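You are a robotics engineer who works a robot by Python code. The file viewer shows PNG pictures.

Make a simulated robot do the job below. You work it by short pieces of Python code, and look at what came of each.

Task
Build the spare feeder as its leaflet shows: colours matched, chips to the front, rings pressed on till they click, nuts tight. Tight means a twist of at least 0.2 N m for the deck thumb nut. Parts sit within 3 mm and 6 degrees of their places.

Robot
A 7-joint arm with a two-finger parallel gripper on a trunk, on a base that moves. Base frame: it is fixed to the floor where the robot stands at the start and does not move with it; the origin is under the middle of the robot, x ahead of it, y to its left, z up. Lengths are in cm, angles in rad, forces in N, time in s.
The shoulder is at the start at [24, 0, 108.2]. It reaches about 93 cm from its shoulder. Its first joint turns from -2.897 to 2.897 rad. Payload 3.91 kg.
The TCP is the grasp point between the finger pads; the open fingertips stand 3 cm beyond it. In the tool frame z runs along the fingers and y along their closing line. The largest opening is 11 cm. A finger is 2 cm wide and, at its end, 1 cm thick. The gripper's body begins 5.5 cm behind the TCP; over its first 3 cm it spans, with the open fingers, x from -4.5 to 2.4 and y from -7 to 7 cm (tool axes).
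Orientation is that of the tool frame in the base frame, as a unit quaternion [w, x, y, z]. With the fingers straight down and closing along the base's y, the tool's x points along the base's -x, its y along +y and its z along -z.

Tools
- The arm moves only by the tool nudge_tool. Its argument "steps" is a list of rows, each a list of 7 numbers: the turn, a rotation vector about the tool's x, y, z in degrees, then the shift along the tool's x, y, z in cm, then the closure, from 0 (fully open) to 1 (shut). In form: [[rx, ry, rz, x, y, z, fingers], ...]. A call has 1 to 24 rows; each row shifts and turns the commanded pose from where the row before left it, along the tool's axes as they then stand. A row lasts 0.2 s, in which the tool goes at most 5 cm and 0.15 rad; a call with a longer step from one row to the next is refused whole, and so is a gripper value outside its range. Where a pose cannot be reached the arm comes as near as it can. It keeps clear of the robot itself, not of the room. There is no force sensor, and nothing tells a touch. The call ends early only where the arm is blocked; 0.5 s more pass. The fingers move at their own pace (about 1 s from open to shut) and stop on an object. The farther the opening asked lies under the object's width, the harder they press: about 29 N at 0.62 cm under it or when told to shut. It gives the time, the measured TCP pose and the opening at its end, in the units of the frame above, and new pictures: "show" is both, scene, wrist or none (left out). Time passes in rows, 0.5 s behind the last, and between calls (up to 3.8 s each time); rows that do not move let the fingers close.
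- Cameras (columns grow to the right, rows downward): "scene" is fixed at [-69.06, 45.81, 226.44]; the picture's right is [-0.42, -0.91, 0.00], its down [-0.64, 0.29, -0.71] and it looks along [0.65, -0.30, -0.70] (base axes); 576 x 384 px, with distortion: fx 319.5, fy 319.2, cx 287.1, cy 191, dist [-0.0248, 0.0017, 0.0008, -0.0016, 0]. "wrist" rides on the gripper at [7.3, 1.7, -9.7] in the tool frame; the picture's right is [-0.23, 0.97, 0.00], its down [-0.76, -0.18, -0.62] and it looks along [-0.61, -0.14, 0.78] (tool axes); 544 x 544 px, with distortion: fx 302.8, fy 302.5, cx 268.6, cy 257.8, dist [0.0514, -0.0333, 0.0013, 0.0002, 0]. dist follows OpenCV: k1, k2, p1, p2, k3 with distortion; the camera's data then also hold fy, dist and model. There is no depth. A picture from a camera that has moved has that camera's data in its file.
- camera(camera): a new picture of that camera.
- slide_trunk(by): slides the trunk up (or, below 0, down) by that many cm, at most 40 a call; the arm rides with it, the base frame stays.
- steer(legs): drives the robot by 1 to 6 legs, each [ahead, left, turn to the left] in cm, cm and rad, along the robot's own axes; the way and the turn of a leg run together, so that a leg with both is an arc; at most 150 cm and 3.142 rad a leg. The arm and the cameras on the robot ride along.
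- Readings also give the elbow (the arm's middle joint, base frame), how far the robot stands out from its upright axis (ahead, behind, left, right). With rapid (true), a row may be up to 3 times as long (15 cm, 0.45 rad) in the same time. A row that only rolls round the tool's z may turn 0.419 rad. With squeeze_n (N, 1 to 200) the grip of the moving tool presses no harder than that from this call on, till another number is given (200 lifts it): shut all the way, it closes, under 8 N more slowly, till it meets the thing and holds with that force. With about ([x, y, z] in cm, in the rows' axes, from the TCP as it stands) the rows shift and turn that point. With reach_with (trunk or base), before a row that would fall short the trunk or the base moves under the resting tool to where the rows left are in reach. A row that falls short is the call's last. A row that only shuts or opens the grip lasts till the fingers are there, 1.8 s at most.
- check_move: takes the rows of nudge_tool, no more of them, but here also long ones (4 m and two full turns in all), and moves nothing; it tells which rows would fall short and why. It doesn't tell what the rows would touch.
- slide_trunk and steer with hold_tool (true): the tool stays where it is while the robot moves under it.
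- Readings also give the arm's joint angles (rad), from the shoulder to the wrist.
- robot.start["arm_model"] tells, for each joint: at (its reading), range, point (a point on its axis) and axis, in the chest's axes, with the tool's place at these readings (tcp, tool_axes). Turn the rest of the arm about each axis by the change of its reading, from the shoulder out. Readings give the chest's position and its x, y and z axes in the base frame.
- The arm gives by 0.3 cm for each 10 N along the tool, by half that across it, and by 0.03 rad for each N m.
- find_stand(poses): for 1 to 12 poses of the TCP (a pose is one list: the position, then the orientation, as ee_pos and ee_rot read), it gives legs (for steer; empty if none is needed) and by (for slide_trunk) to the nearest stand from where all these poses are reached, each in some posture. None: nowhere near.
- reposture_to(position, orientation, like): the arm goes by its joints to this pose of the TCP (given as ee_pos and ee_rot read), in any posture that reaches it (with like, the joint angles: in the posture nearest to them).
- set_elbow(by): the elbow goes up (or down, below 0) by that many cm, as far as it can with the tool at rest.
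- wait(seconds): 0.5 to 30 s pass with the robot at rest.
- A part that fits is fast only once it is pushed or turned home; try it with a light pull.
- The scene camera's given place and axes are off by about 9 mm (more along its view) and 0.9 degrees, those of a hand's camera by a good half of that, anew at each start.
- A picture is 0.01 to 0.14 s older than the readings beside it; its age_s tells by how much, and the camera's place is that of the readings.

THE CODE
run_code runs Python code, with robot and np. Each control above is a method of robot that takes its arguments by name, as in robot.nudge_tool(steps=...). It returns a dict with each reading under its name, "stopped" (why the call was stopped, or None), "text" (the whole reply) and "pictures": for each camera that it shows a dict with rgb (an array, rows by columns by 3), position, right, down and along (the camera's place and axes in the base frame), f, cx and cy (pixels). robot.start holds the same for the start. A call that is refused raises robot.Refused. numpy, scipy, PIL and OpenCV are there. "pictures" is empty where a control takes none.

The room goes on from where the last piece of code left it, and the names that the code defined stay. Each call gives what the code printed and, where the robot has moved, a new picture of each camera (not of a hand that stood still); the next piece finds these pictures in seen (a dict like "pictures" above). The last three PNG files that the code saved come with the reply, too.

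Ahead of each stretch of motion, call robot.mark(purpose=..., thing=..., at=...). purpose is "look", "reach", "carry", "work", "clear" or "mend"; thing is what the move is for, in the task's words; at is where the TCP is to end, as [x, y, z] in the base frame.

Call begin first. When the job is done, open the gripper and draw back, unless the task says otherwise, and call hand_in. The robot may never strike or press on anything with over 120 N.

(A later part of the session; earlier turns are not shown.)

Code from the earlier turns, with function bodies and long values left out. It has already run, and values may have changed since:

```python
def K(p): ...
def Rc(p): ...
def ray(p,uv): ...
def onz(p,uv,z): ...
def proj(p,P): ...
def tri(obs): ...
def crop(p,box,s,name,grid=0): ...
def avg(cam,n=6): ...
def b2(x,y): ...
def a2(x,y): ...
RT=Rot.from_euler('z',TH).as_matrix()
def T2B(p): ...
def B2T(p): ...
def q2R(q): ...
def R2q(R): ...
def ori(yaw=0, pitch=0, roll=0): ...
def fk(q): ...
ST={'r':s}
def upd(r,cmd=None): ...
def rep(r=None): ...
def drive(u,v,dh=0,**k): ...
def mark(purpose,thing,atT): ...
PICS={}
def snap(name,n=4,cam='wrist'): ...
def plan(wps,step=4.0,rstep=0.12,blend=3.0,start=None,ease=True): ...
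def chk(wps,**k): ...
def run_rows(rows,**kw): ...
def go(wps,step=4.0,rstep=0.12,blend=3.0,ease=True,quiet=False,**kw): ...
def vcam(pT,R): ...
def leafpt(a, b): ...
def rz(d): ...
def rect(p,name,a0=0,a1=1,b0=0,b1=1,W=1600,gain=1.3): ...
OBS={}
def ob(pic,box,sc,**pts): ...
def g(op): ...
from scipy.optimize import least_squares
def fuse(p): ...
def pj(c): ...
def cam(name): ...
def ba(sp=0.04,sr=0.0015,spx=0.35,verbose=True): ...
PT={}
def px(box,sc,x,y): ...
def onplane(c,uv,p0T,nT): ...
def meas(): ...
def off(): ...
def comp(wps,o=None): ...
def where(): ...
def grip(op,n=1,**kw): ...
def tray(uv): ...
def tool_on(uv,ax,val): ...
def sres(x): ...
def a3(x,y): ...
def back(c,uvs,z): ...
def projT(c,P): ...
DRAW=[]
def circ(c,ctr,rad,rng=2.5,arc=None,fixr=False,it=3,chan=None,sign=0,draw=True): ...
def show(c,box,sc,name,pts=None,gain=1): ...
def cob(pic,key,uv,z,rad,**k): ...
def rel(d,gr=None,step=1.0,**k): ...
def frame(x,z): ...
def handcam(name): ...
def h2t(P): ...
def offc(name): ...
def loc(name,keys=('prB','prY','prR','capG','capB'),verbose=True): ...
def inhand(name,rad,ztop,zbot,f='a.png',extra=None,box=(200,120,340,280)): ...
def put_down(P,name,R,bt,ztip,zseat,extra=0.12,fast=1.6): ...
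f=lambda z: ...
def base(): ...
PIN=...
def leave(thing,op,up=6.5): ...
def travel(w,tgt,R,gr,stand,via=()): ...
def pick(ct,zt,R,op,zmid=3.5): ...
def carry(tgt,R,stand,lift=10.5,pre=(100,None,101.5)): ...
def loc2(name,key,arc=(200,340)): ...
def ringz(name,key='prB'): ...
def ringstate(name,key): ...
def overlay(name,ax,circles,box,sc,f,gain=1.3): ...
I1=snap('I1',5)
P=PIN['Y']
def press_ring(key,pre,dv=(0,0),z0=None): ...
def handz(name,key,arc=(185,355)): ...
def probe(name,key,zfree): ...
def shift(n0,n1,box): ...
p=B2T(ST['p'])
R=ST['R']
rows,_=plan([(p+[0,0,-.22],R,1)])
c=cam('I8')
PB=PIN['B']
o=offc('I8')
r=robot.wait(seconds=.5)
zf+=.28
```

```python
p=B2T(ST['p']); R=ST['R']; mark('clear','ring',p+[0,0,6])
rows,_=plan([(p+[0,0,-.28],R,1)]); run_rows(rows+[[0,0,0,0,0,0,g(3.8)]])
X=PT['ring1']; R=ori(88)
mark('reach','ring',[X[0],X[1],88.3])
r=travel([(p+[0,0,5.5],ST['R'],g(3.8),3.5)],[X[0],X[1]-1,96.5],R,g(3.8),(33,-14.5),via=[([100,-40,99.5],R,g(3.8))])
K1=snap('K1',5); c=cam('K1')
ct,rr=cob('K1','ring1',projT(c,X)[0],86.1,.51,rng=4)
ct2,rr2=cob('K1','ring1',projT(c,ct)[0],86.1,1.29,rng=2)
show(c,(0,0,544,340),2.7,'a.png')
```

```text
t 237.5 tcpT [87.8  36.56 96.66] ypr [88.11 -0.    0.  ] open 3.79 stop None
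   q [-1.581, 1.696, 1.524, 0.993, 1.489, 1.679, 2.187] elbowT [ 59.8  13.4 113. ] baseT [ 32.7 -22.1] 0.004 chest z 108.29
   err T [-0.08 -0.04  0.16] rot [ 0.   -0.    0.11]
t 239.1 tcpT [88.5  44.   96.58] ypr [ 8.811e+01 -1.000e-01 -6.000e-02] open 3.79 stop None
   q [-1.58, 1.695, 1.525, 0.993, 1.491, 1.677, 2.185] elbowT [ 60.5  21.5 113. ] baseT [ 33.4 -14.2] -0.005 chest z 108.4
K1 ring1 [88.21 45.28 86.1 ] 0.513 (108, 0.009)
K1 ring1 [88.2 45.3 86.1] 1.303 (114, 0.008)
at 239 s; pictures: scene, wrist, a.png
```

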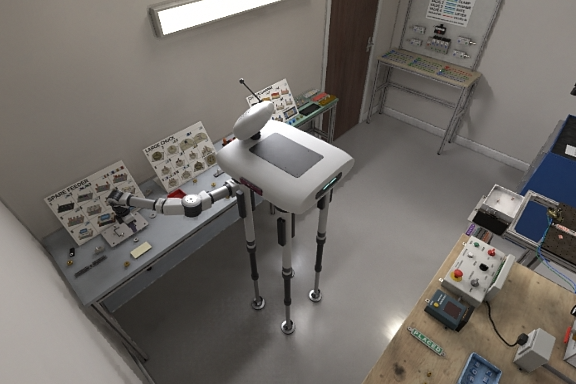

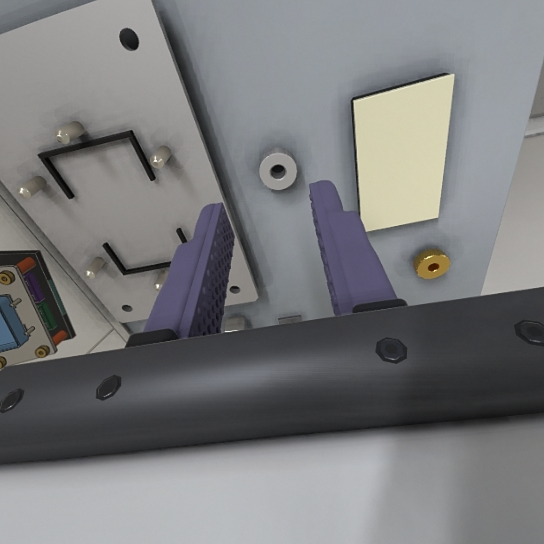

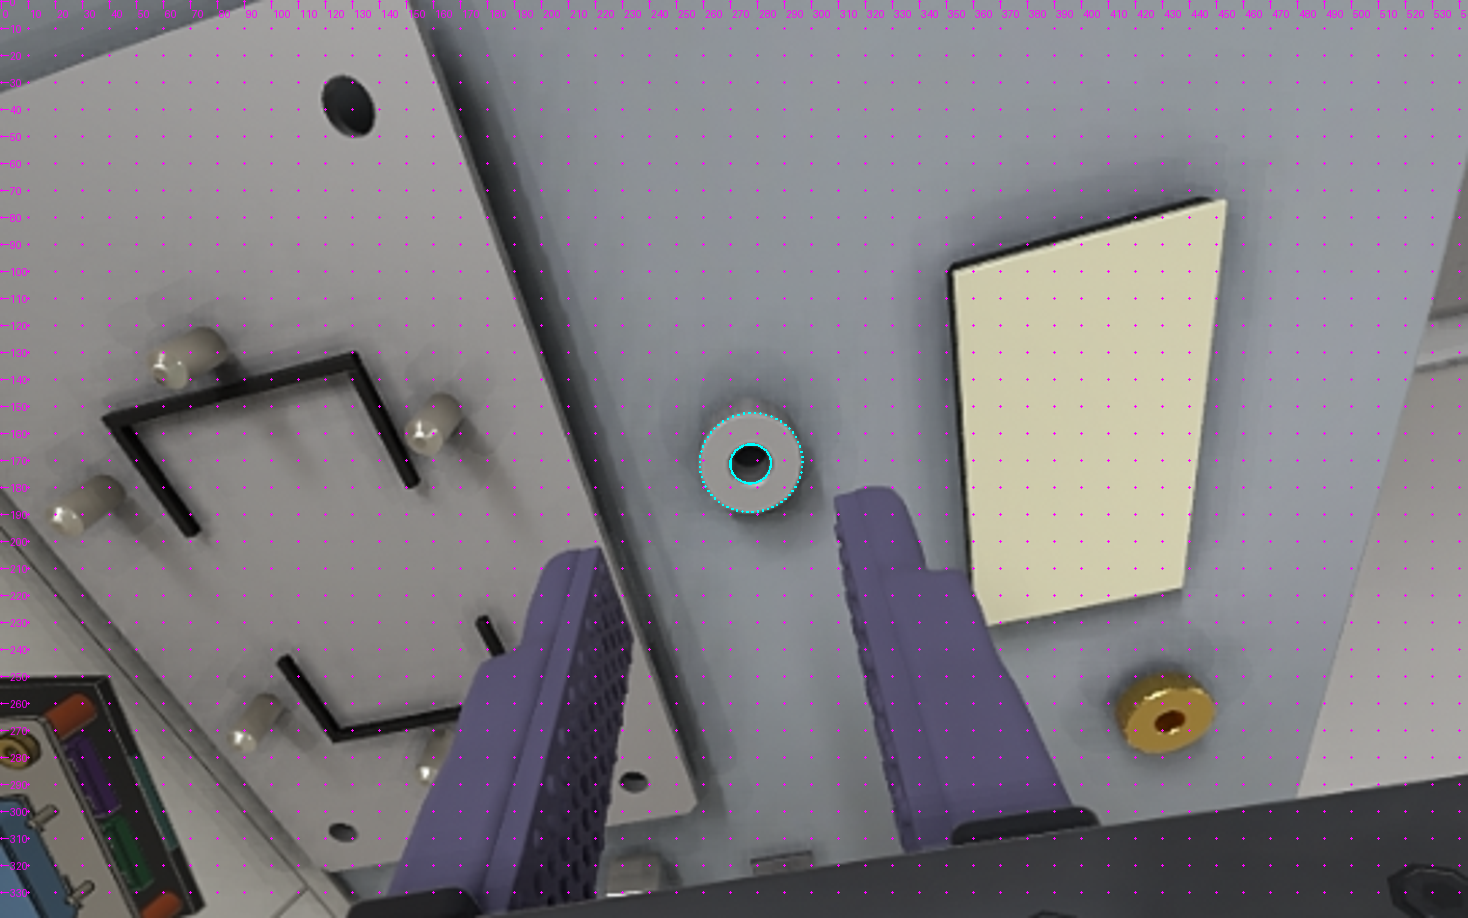

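```python
e=pick([ct2[0],ct2[1]-.04],88.3,R,3.45); zg=e[2]
P=PIN['R']; mark('carry','ring',[P[0],P[1],92.4])
p=B2T(ST['p']); o=off()
w=[(p+[0,0,3],ST['R'],1,3),(p+[0,-3,10],ST['R'],1)]+comp([([101,-30,99.5],R,1),([P[0],P[1],97.5],R,1),([P[0],P[1],94.2],R,1,1.5)],o)
r=go(w,step=4.8,blend=4); where()
K2=snap('K2',5); e=loc2('K2','prR')
tp,bt=inhand('K2',1.3,2.17,3.27,box=(190,110,350,300))
dd=e+RT.T@cam('K2')['fR']@bt-P; print(zg,dd,handz('K2','prR'))
```

```text
t 240.6 tcpT [88.35 45.16 88.21] ypr [ 8.811e+01 -1.000e-01 -6.000e-02] open 3.49 stop None
   q [-1.571, 1.587, 1.587, 0.958, 1.548, 1.567, 2.217] elbowT [ 61.   21.9 109.1] baseT [ 33.4 -14.2] -0.005 chest z 108.4
   err T [ 0.12 -0.13 -0.06] rot [-0.1  -0.04  0.07]
   fused [88.32 45.22 88.24] [ 8.809e+01 -1.200e-01 -1.000e-02]
   grip 2.48 t 241.4
t 247.5 tcpT [113.17 -47.96  93.98] ypr [ 8.811e+01 -1.000e-01 -6.000e-02] open 2.48 stop None
   q [0.009, 1.759, 1.7, 1.068, 1.344, 1.548, 0.543] elbowT [ 92.6 -18.2 114.2] baseT [ 33.4 -14.2] -0.005 chest z 108.32
   err T [-0.24 -0.16 -0.24] rot [-0.21 -0.06  0.15]
   fused [113.15 -47.92  94.03] [ 8.807e+01 -9.000e-02 -4.000e-02]
   loc2 [ 0.04 -0.02  0.  ] (120, 0.005) [113.19 -47.93  94.03]
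   in hand top [-0.1  -0.01  2.17] (120, 0.008) bottom [-0.04 -0.    3.27] (90, 0.006)
88.2367040137064 [-0.29327904 -0.03120368  4.34530103] 94.07654014584517
at 247 s; pictures: scene, wrist, a.png
```

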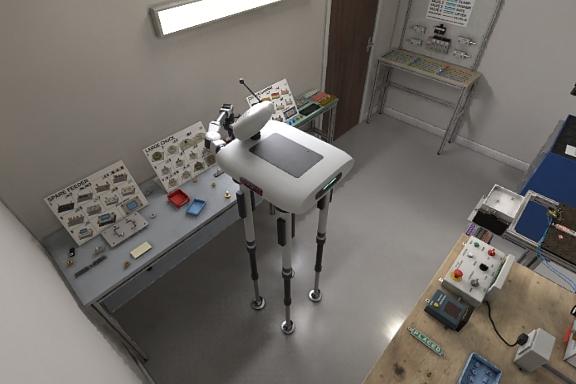

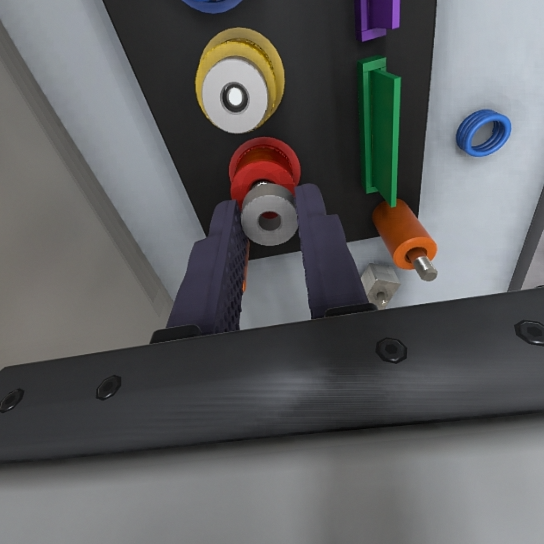

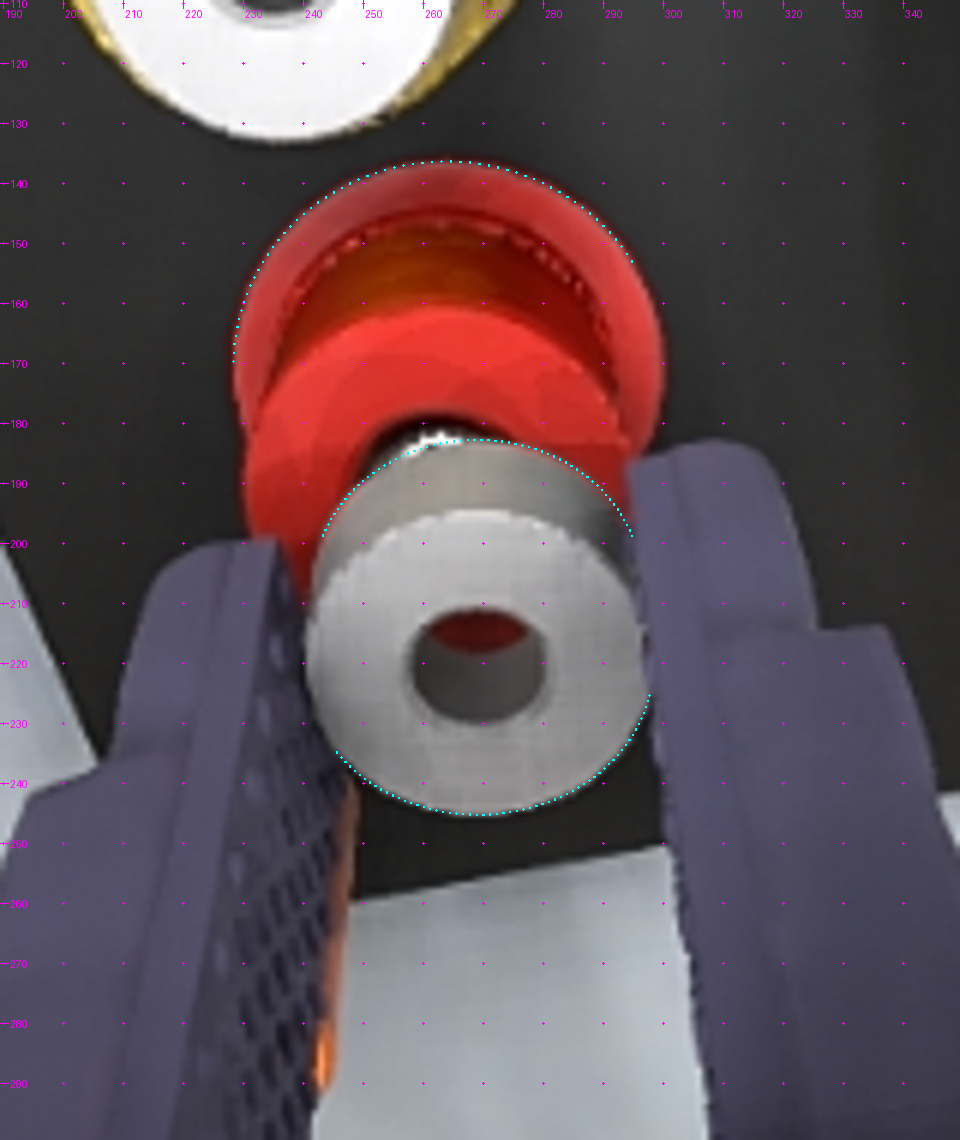

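```python
r=rel([.3,.02,-.4],step=.5,quiet=True)
K3=snap('K3',4); e=loc2('K3','prR'); dd=e+RT.T@cam('K3')['fR']@bt-P; zf=(handz('K3','prR')+e[2])/2; print(dd,zf); DRAW.clear()
if np.hypot(*dd[:2])<.12:
    mark('work','ring',[P[0],P[1],92.4])
    p=B2T(ST['p'])-[dd[0],dd[1],0]; D=zf-92.35
    r=go([(p+[0,0,-(D+.85)],ST['R'],1,.3)],ease=False); zf-=D+.85
    z=probe('K4','prR',zf)
    up=z-zf+.27
    r=rel([0,0,up],step=.3,quiet=True); zf+=up; probe('K5','prR',zf)
    print('coil',shift('K4','K5',(240,135,300,176)),'spring',shift('K4','K5',(460,105,530,170)),'ring',shift('K4','K5',(250,190,290,206)))
    crop(np.concatenate([PICS[n]['rgb'][138:255,244:294] for n in ['K3','K4','K5']],1)*1.3,(0,0,150,117),7,'a.png')
```

```text
loc2 [0.   0.09 0.  ] (120, 0.005) [113.37 -47.95  93.76]
[-0.10435837 -0.05592123  4.07259174] 93.73727186135241
t 249.9 tcpT [113.48 -47.91  92.38] ypr [87.95 -0.19 -0.13] open 2.48 stop None
   q [0.01, 1.733, 1.714, 1.063, 1.361, 1.522, 0.548] elbowT [ 92.8 -18.1 113.7] baseT [ 33.4 -14.2] -0.005 chest z 108.33
   err T [-0.33 -0.18  0.8 ] rot [-0.31 -0.12 -0.01]
K4 free z 91.50  z 92.33  force 28 N  hole px [269.2 220.4]  ring top 90.19 (108, 0.006)
K5 free z 92.60  z 92.34  force -9 N  hole px [269.4 220.8]  ring top 90.22 (108, 0.007)
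coil [-0.04  0.29] spring [-0.22 -1.18] ring [0.22 0.44]
at 251 s; pictures: scene, wrist, a.png
```

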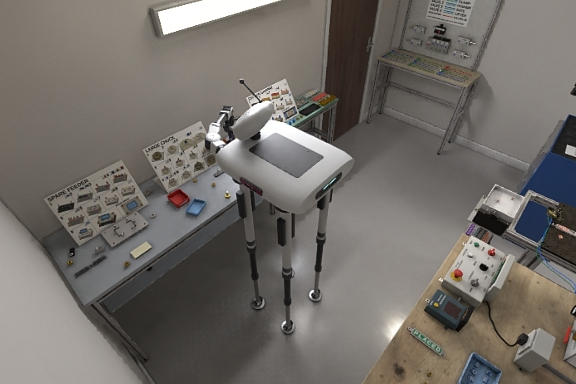

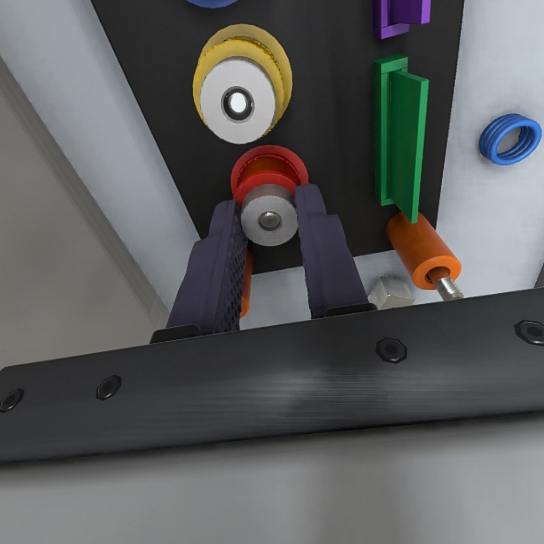

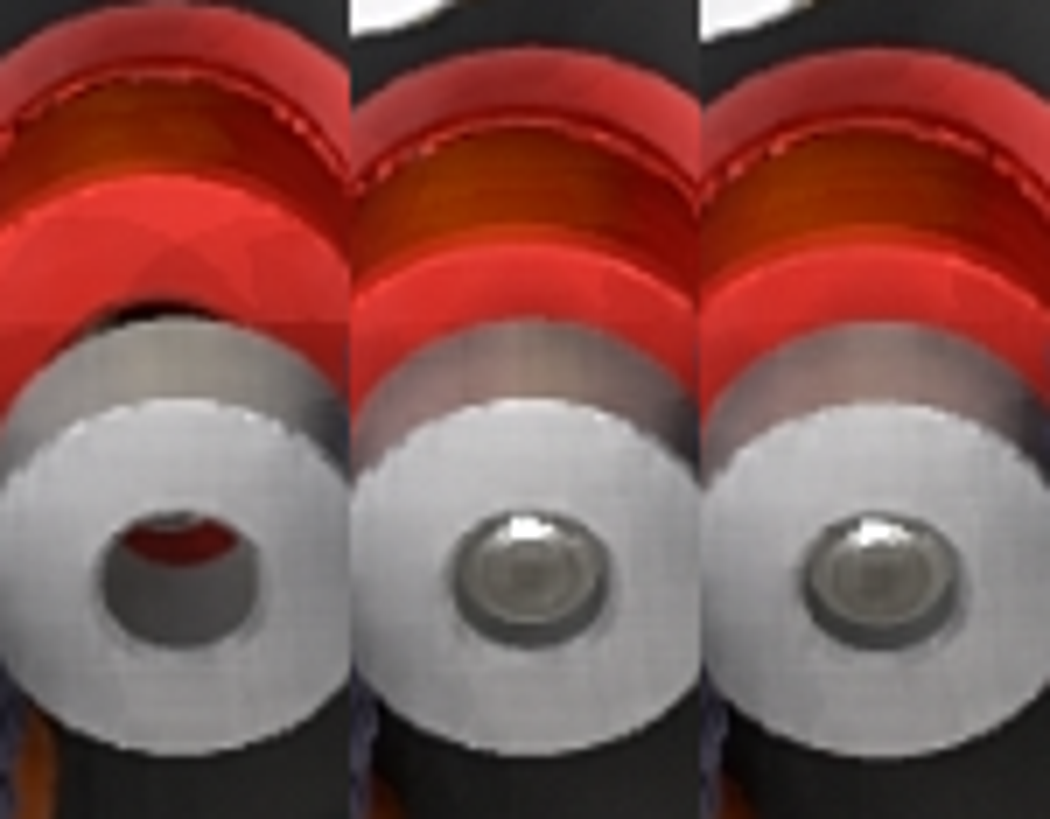

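```python
p=B2T(ST['p']); R=ST['R']; mark('clear','ring',p+[0,0,6])
rows,_=plan([(p+[0,0,-.27],R,1)]); run_rows(rows+[[0,0,0,0,0,0,g(3.8)]])
crop(K1,(0,100,200,320),6.5,'a.png',10)
crop(I1,(0,220,160,345),8,'b.png',10)
crop(PICS['V2'],(95,170,235,265),10,'c.png',10)
```

```text
at 252 s; pictures: scene, wrist, a.png, b.png, c.png
```

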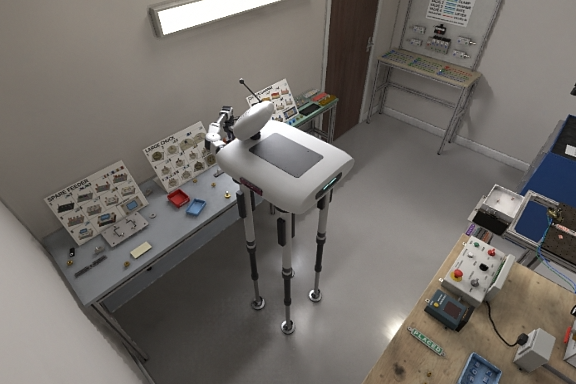

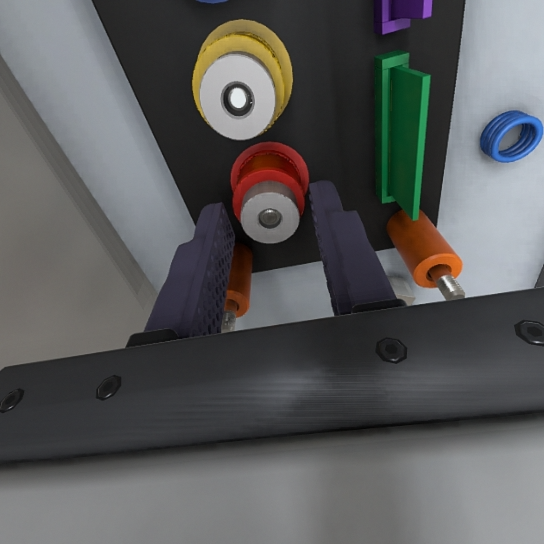

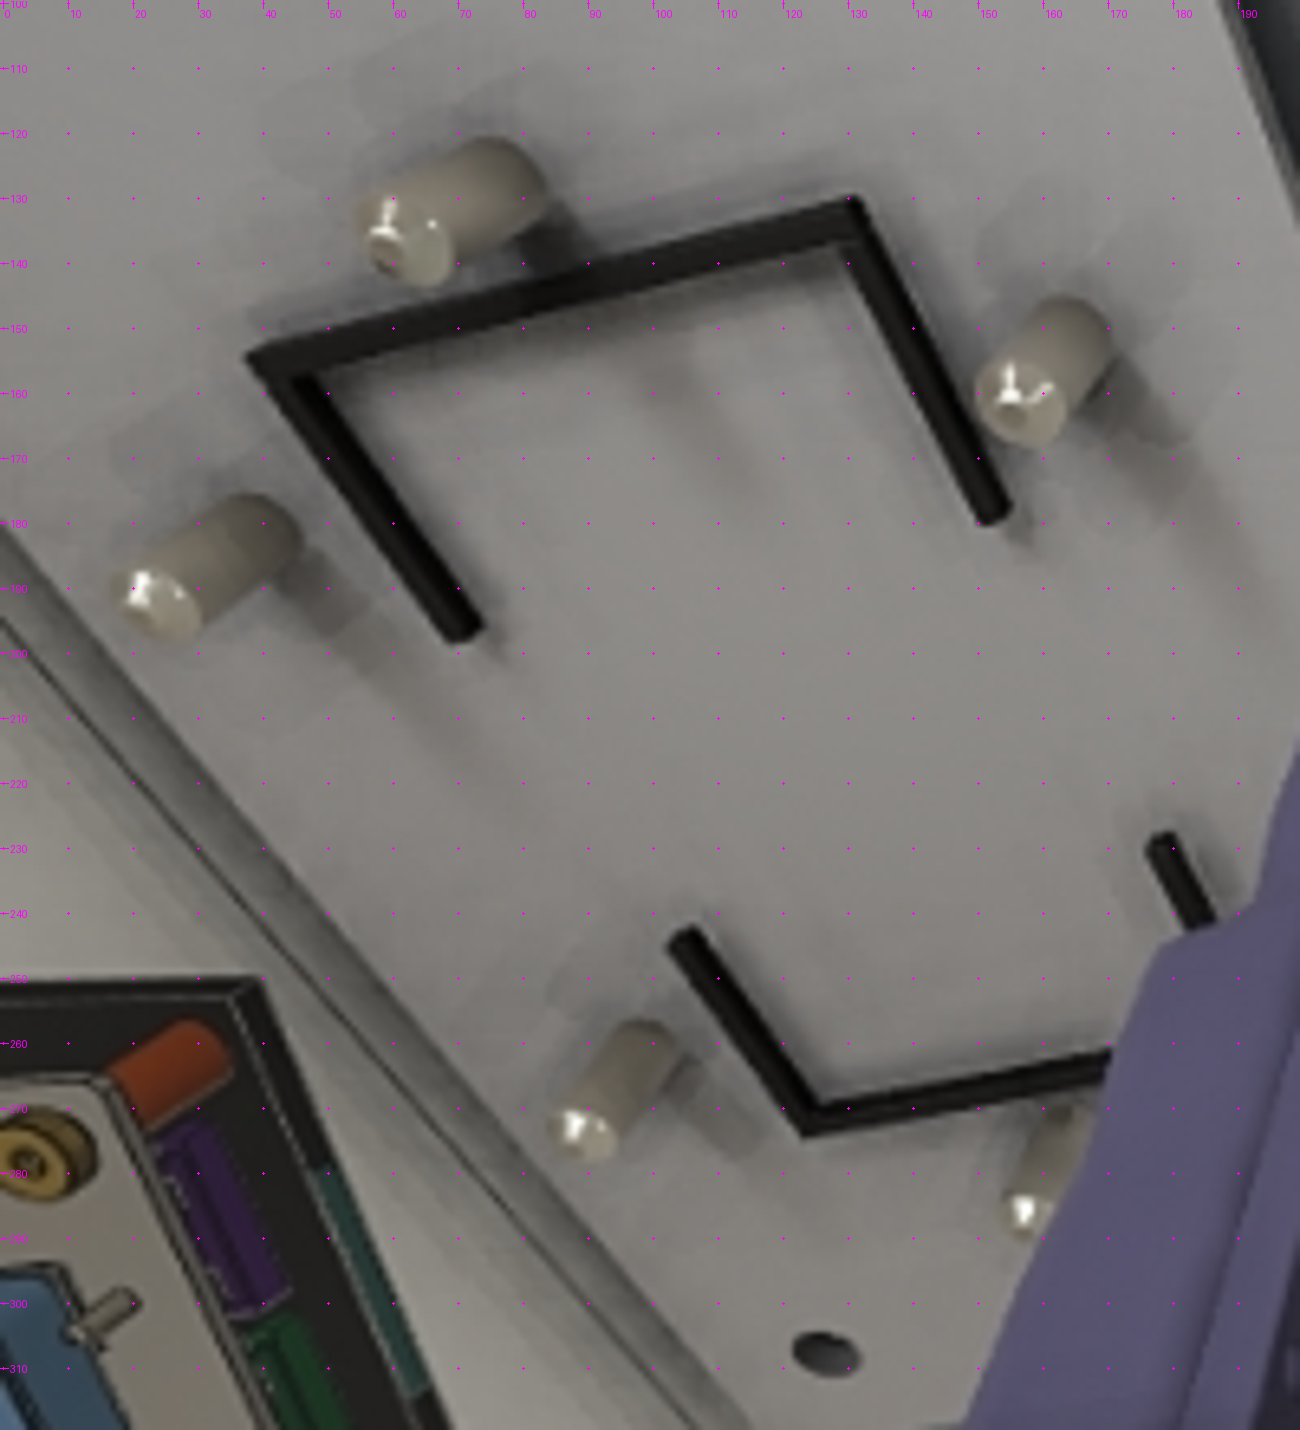

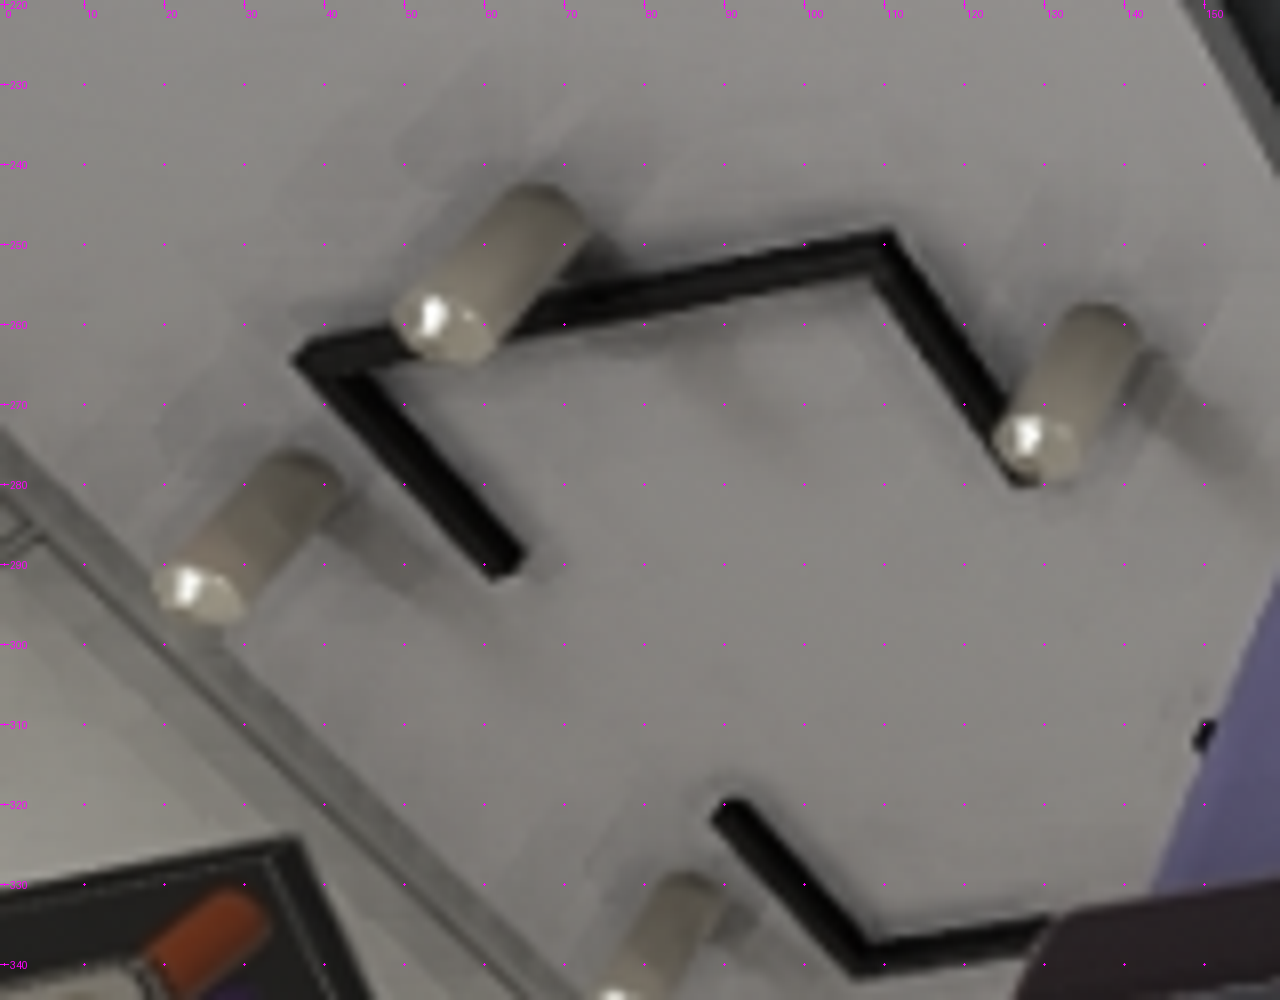

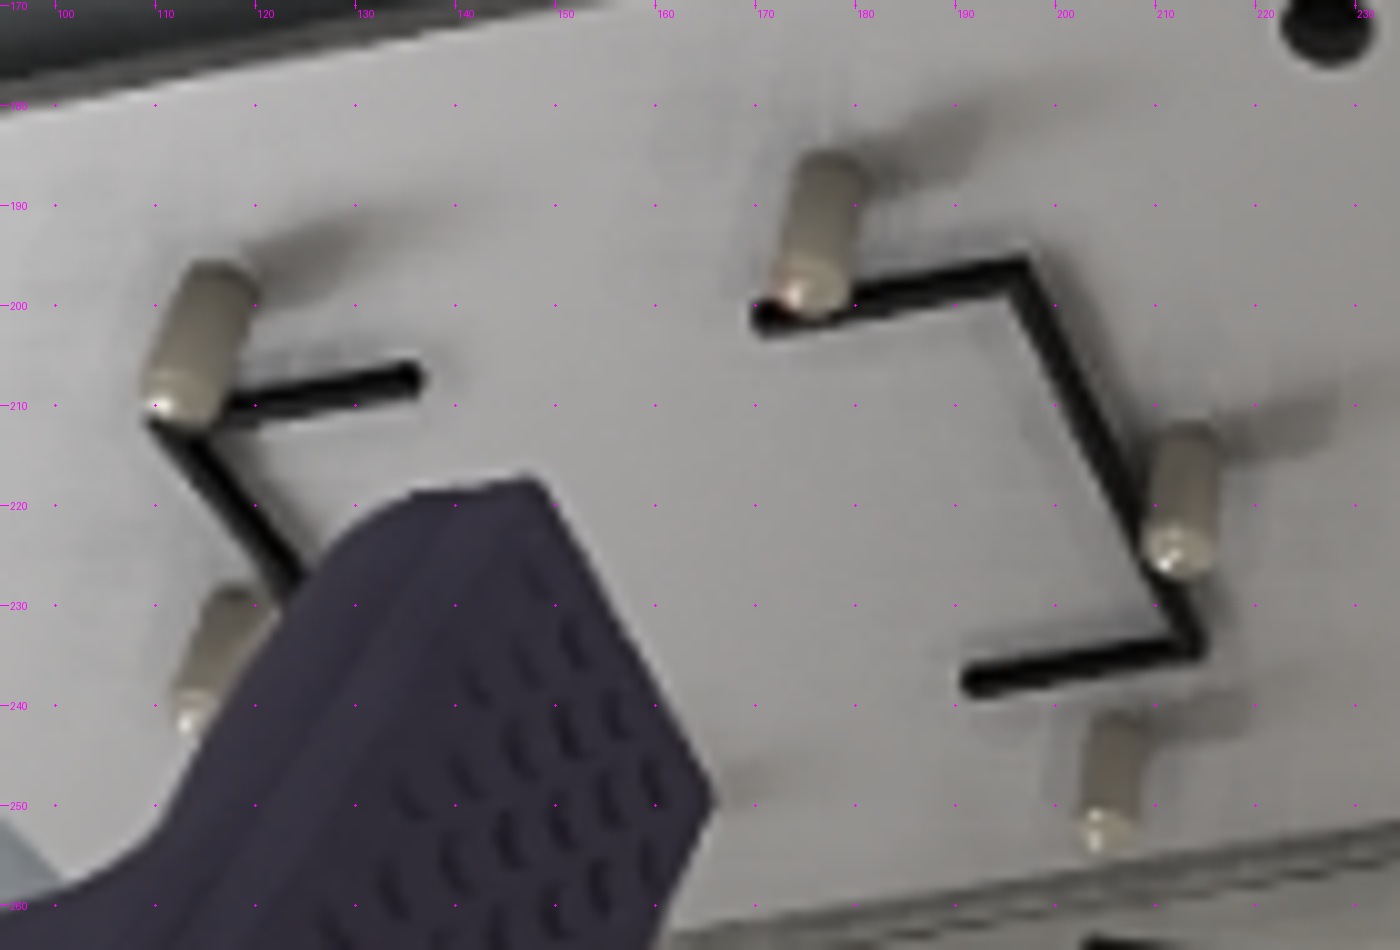

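```python
ob('K1',(0,100),6.5,qR=(406,238),qFR=(1022,401),qBR=(157,599),qBL=(584,1132),dBL=(826,1354))
ob('I1',(0,220),8,qR=(443,322),qFR=(1035,447),qBR=(199,591))
ob('V2',(95,170),10,qFR=(181,399),qFL=(812,285),qL=(1181,551),qBL=(1109,830))
ob('V6',(90,0),6,qFL=(817,170),qL=(524,532),qBL=(69,396))
ob('K1',(0,0),2.7,dFR=(348,105),dFL=(633,781),nutA=(1169,720)); ob('I1',(0,0),2.7,dFR=(290,530))
for n in ['K1','I1','V6','V2','w1','D1']:
    for k in ['dFR','dFL','dBL']:
        if n in OBS[k] and not (n=='D1'): cob(n,k,OBS[k][n],86.55,.5,rng=1.5)
DRAW.clear()
PTold=dict(PT)
ba(verbose=False)
for k in ['qR','qFR','qBR','qBL','qFL','qL','dFR','dFL','dBL','m1','m2','m3','m4','m5','nutA','nutB']: print(k,np.round(PT[k],2),[np.round(projT(cam(n),PT[k])[0]-uv,1).tolist() for n,uv in OBS[k].items()])
print('diag',np.linalg.norm((PT['qFR']-PT['qBL'])[:2]),np.linalg.norm((PT['qFL']-PT['qBR'])[:2]))
print('holes',np.linalg.norm(PT['dFR']-PT['dFL']),np.linalg.norm(PT['dBL']-PT['dFL']))
c=cam('K1'); t=np.linspace(0,2*np.pi,80)
for k in ['qR','qFR','qBR','qBL']:
    for z in (86.55,PT[k][2]): DRAW.append((None,projT(c,np.c_[PT[k][0]+.4*np.cos(t),PT[k][1]+.4*np.sin(t),z+0*t])))
show(c,(0,100,200,320),6.5,'a.png')
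```

```text
K1 dFR [93.94 36.25 86.55] 0.485 (120, 0.004)
K1 dFL [94.53 54.79 86.55] 0.471 (116, 0.001)
K1 dBL [105.02  54.48  86.55] 0.474 (120, 0.009)
I1 dFR [93.97 36.27 86.55] 0.479 (120, 0.006)
V6 dFL [94.52 54.65 86.55] 0.461 (92, 0.008)
V6 dBL [104.95  54.33  86.55] 0.471 (118, 0.008)
V2 dFR [93.96 36.2  86.55] 0.463 (120, 0.011)
V2 dFL [94.55 54.6  86.55] 0.469 (120, 0.0)
V2 dBL [104.94  54.26  86.55] 0.454 (117, 0.001)
w1 dFR [93.93 36.22 86.55] 0.462 (120, 0.009)
he [-0.424 -0.231  0.304] [ 0.07  0.24 -0.13] sd [0.025 0.018 0.1  ] [0.06 0.05 0.04] fing [-0.053  0.11  -0.064] rms 0.5035318376129009
qR [99.36 39.32 88.15] [[-0.1, -0.0], [0.1, 0.0]]
qFR [94.84 41.91 88.35] [[-0.3, 0.1], [0.3, 0.0], [-0.1, -0.2]]
qBR [103.85  41.61  88.25] [[0.0, -0.0], [-0.0, 0.0]]
qBL [104.    48.63  88.32] [[0.2, 0.0], [0.1, 0.1], [-0.1, -0.1]]
qFL [95.05 48.92 88.36] [[-0.1, -0.0], [-0.0, 0.1]]
qL [99.6  51.22 88.35] [[-0.1, -0.0], [-0.0, 0.1]]
dFR [93.91 36.22 86.59] [[-0.0, -0.0], [0.2, 0.0], [-0.2, 0.2], [0.3, -0.0], [-0.2, -0.2]]
dFL [94.51 54.62 86.63] [[0.1, 0.1], [0.2, 0.0], [0.1, 0.0], [-0.0, -0.2]]
dBL [104.91  54.29  86.65] [[0.3, 0.3], [0.1, -0.1], [0.0, -0.1]]
m1 [96.32 43.35 86.79] [[0.0, 0.0], [-0.0, -0.0]]
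m2 [96.44 47.36 86.82] [[-0.0, -0.1], [0.0, 0.1]]
m3 [102.48  47.17  86.81] [[0.0, 0.1], [-0.0, -0.1]]
m4 [102.5   50.19  86.86] [[0.1, 0.2], [-0.1, -0.1]]
m5 [96.53 50.4  86.85] [[0.1, 0.2], [-0.1, -0.2]]
nutA [77.69 56.54 86.39] [[0.0, -0.3], [0.0, 0.0], [0.1, 0.1], [-0.1, 0.1]]
nutB [100.85  75.75  86.43] [[0.0, 0.0], [-0.0, -0.0], [-0.0, -0.0]]
diag 11.360041716161922 11.434570896867655
holes 18.41136003183617 10.410057112693893
at 252 s; pictures: a.png
```

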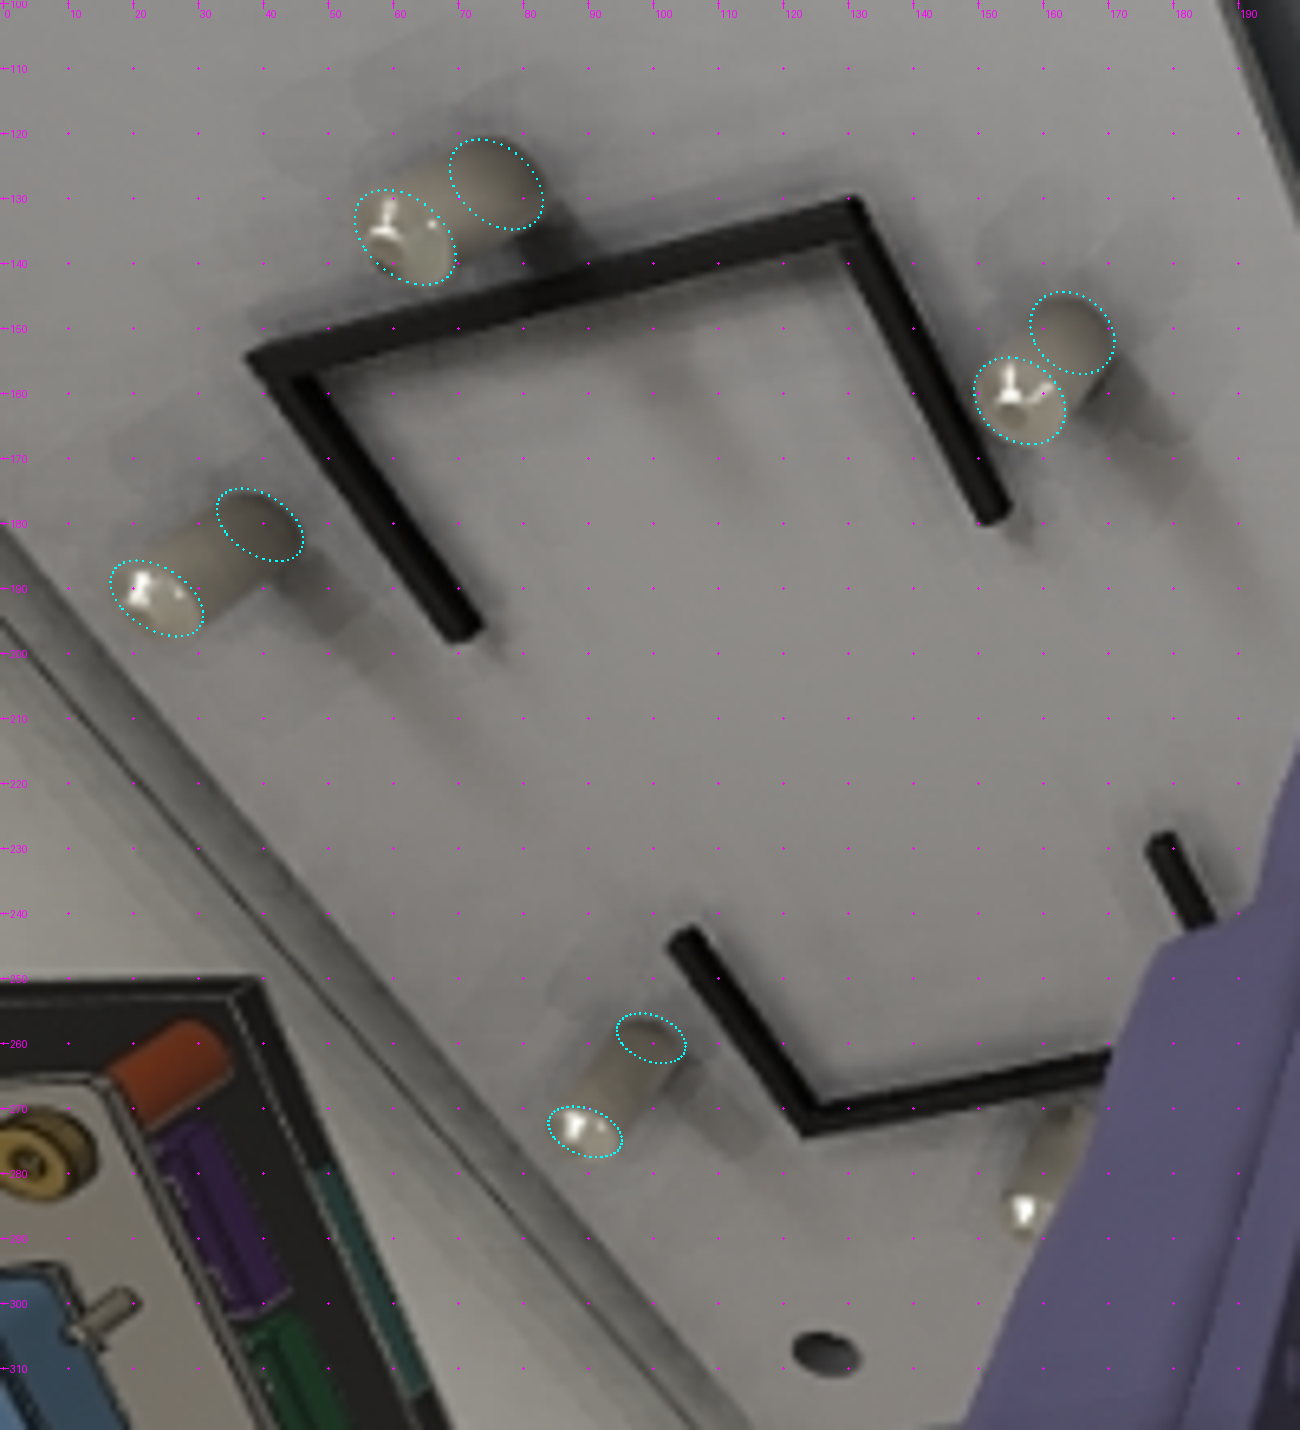

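```python
DC=(PT['dFR']+PT['dBL'])/2; dv=PT['dFL']-PT['dFR']; YD=np.degrees(np.arctan2(-dv[0],dv[1])); print(DC,YD)
def axes(y): y=np.radians(y); return np.array([np.cos(y),np.sin(y),0]),np.array([-np.sin(y),np.cos(y),0])
du_,dv_=axes(YD); G=DC-3.85*dv_
R=ori(90+YD); p=B2T(ST['p'])
mark('reach','deck',[G[0],G[1],89.6])
r=travel([(p+[0,0,5.5],ST['R'],g(3.8),3.5)],[G[0]-.5,G[1]-1,96],R,0,(32,-3),via=[([100,-33,99.5],R,0)])
M1=snap('M1',5); c=cam('M1')
for k,X in [('dFR',PT['dFR']),('dBR',PT['dFR']+10.41*du_)]:
    cob('M1',k,projT(c,X)[0],86.6,.47,rng=3)
show(c,(0,0,544,340),2.7,'a.png',projT(c,[PT[k] for k in ['qR','qFR','qBR','qBL','qFL','qL']]))
```

```text
[99.41377481 45.25837834 86.61873943] -1.8486453359279997
t 256.7 tcpT [100.09  29.15  96.06] ypr [ 8.811e+01 -6.000e-02  1.000e-01] open 10.95 stop None
   q [-1.45, 1.714, 1.538, 1.3, 1.44, 1.642, 1.744] elbowT [ 64.9  20.9 114. ] baseT [ 33.4 -14.2] -0.005 chest z 108.27
   err T [-0.09 -0.09  0.06] rot [-0.06  0.1  -0.04]
t 258.4 tcpT [98.48 40.61 95.83] ypr [8.852e+01 1.000e-01 6.000e-02] open 10.95 stop None
   q [-1.45, 1.714, 1.539, 1.306, 1.442, 1.641, 1.74] elbowT [ 63.5  32.2 113.3] baseT [32.1 -3.3] 0.005 chest z 108.25
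M1 dFR [93.85 36.28 86.6 ] 0.483 (112, 0.004)
M1 dBR [104.27  35.93  86.6 ] 0.481 (117, 0.004)
at 258 s; pictures: scene, wrist, a.png
```

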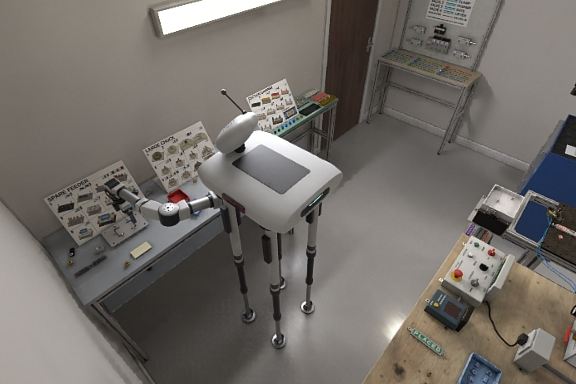

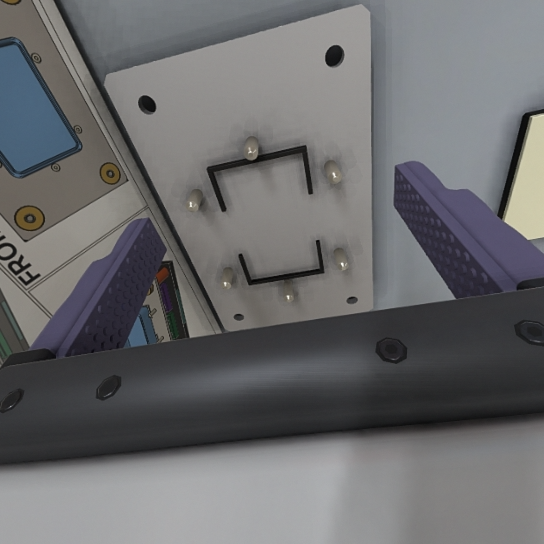

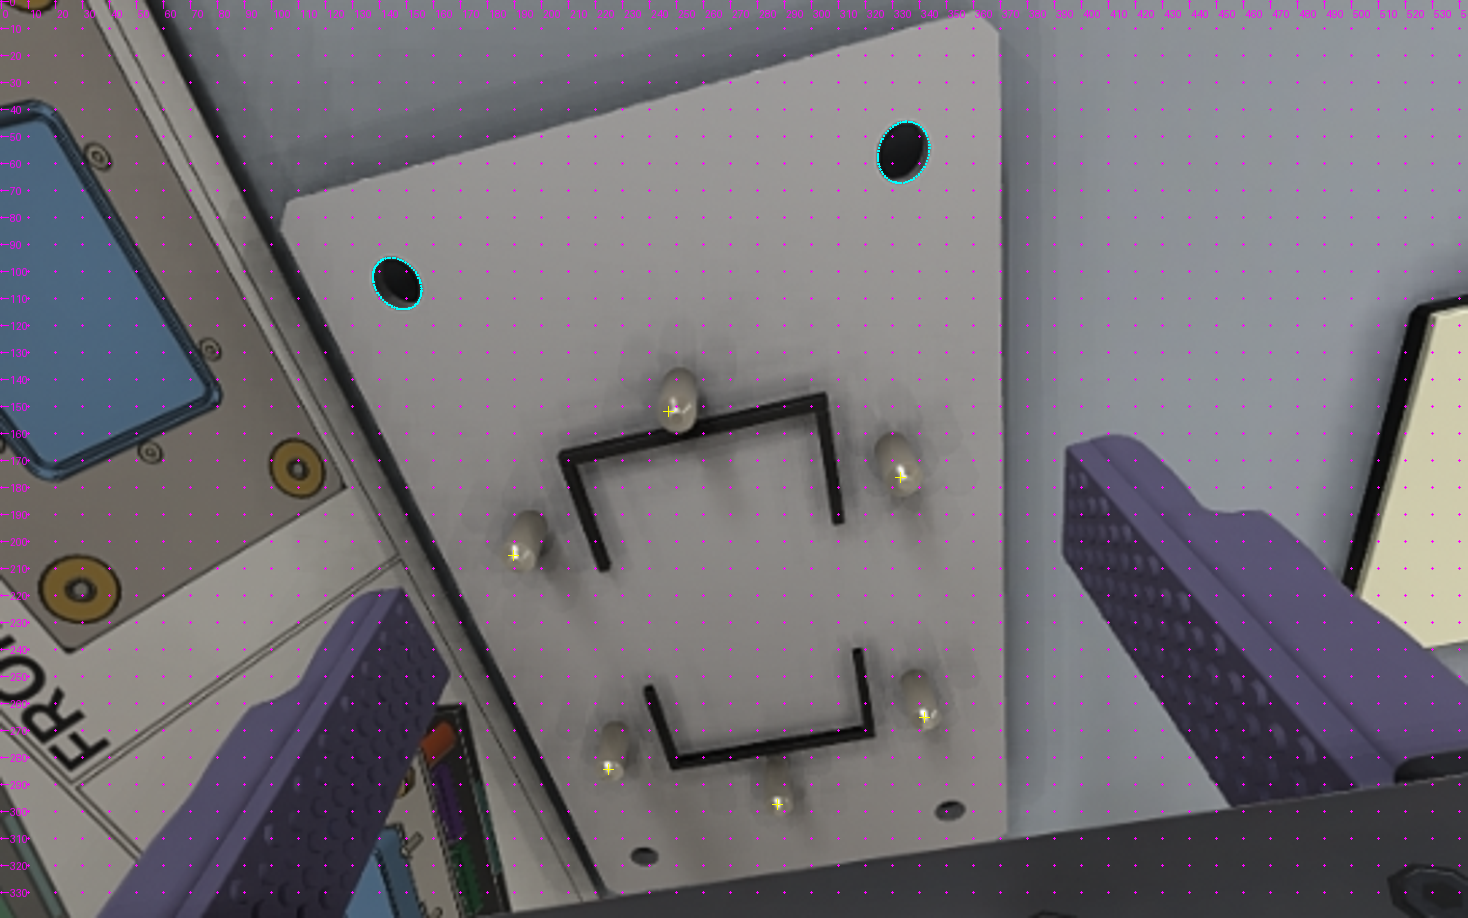

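```python
HOLE={'FR':(-5.205,-9.205),'BR':(5.205,-9.205),'FL':(-5.205,9.205),'BL':(5.205,9.205)}
def deckfit(name,ctr,yaw,z,keys=('FR','BR','FL','BL')):
    c=cam(name); a,b=axes(yaw); uv={}
    for k in keys:
        X=np.r_[ctr[:2],z]+a*HOLE[k][0]+b*HOLE[k][1]; u0=projT(c,X)[0]
        if u0.min()<12 or u0[0]>530 or u0[1]>325: continue
        ct,r_,q=circ(c,X,.475,rng=3); 
        if q[0]>60: uv[k]=projT(c,ct)[0]
    def f(x):
        a,b=axes(x[3]); return np.concatenate([projT(c,x[:3]+a*HOLE[k][0]+b*HOLE[k][1])[0]-v for k,v in uv.items()])
    so=least_squares(f,np.r_[ctr[:2],z,yaw]); print('   deck',so.x.round(2),list(uv),so.fun.round(1)); return so.x
x=deckfit('M1',DC,YD,86.6); DRAW.clear()
du_,dv_=axes(x[3]); G=x[:3]-3.85*dv_; R=ori(90+x[3])
r=go(comp([([G[0],G[1],92.5],R,0),([G[0],G[1],x[2]+3.2],R,0,1.2)],offc('M1')),step=2.5); where()
M2=snap('M2',4); x=deckfit('M2',x,x[3],x[2],keys=('FR','BR')); c=cam('M2')
print(c['fR'].T@(T2B(x[:3])-c['fe']))
show(c,(0,0,544,340),2.7,'a.png')
```

```text
deck [99.36 45.3  86.65 -1.92] ['FR', 'BR', 'FL', 'BL'] [ 0.1  0.1 -0.1  0.   0.  -0.1  0.  -0. ]
t 259.8 tcpT [99.22 41.56 89.97] ypr [ 8.811e+01 -1.000e-01 -6.000e-02] open 10.95 stop None
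   q [-1.429, 1.635, 1.6, 1.272, 1.501, 1.562, 1.768] elbowT [ 64.4  32.4 110.5] baseT [32.1 -3.2] 0.005 chest z 108.25
   err T [-0.03  0.15  0.19] rot [-0.1  -0.02  0.01]
   fused [99.28 41.56 89.94] [ 8.814e+01  0.000e+00 -5.000e-02]
   deck [99.45 45.32 86.72 -1.79] ['FR', 'BR'] [ 0.  0.  0. -0.]
[-3.76468539 -0.04515623  3.21950191]
at 260 s; pictures: scene, wrist, a.png
```

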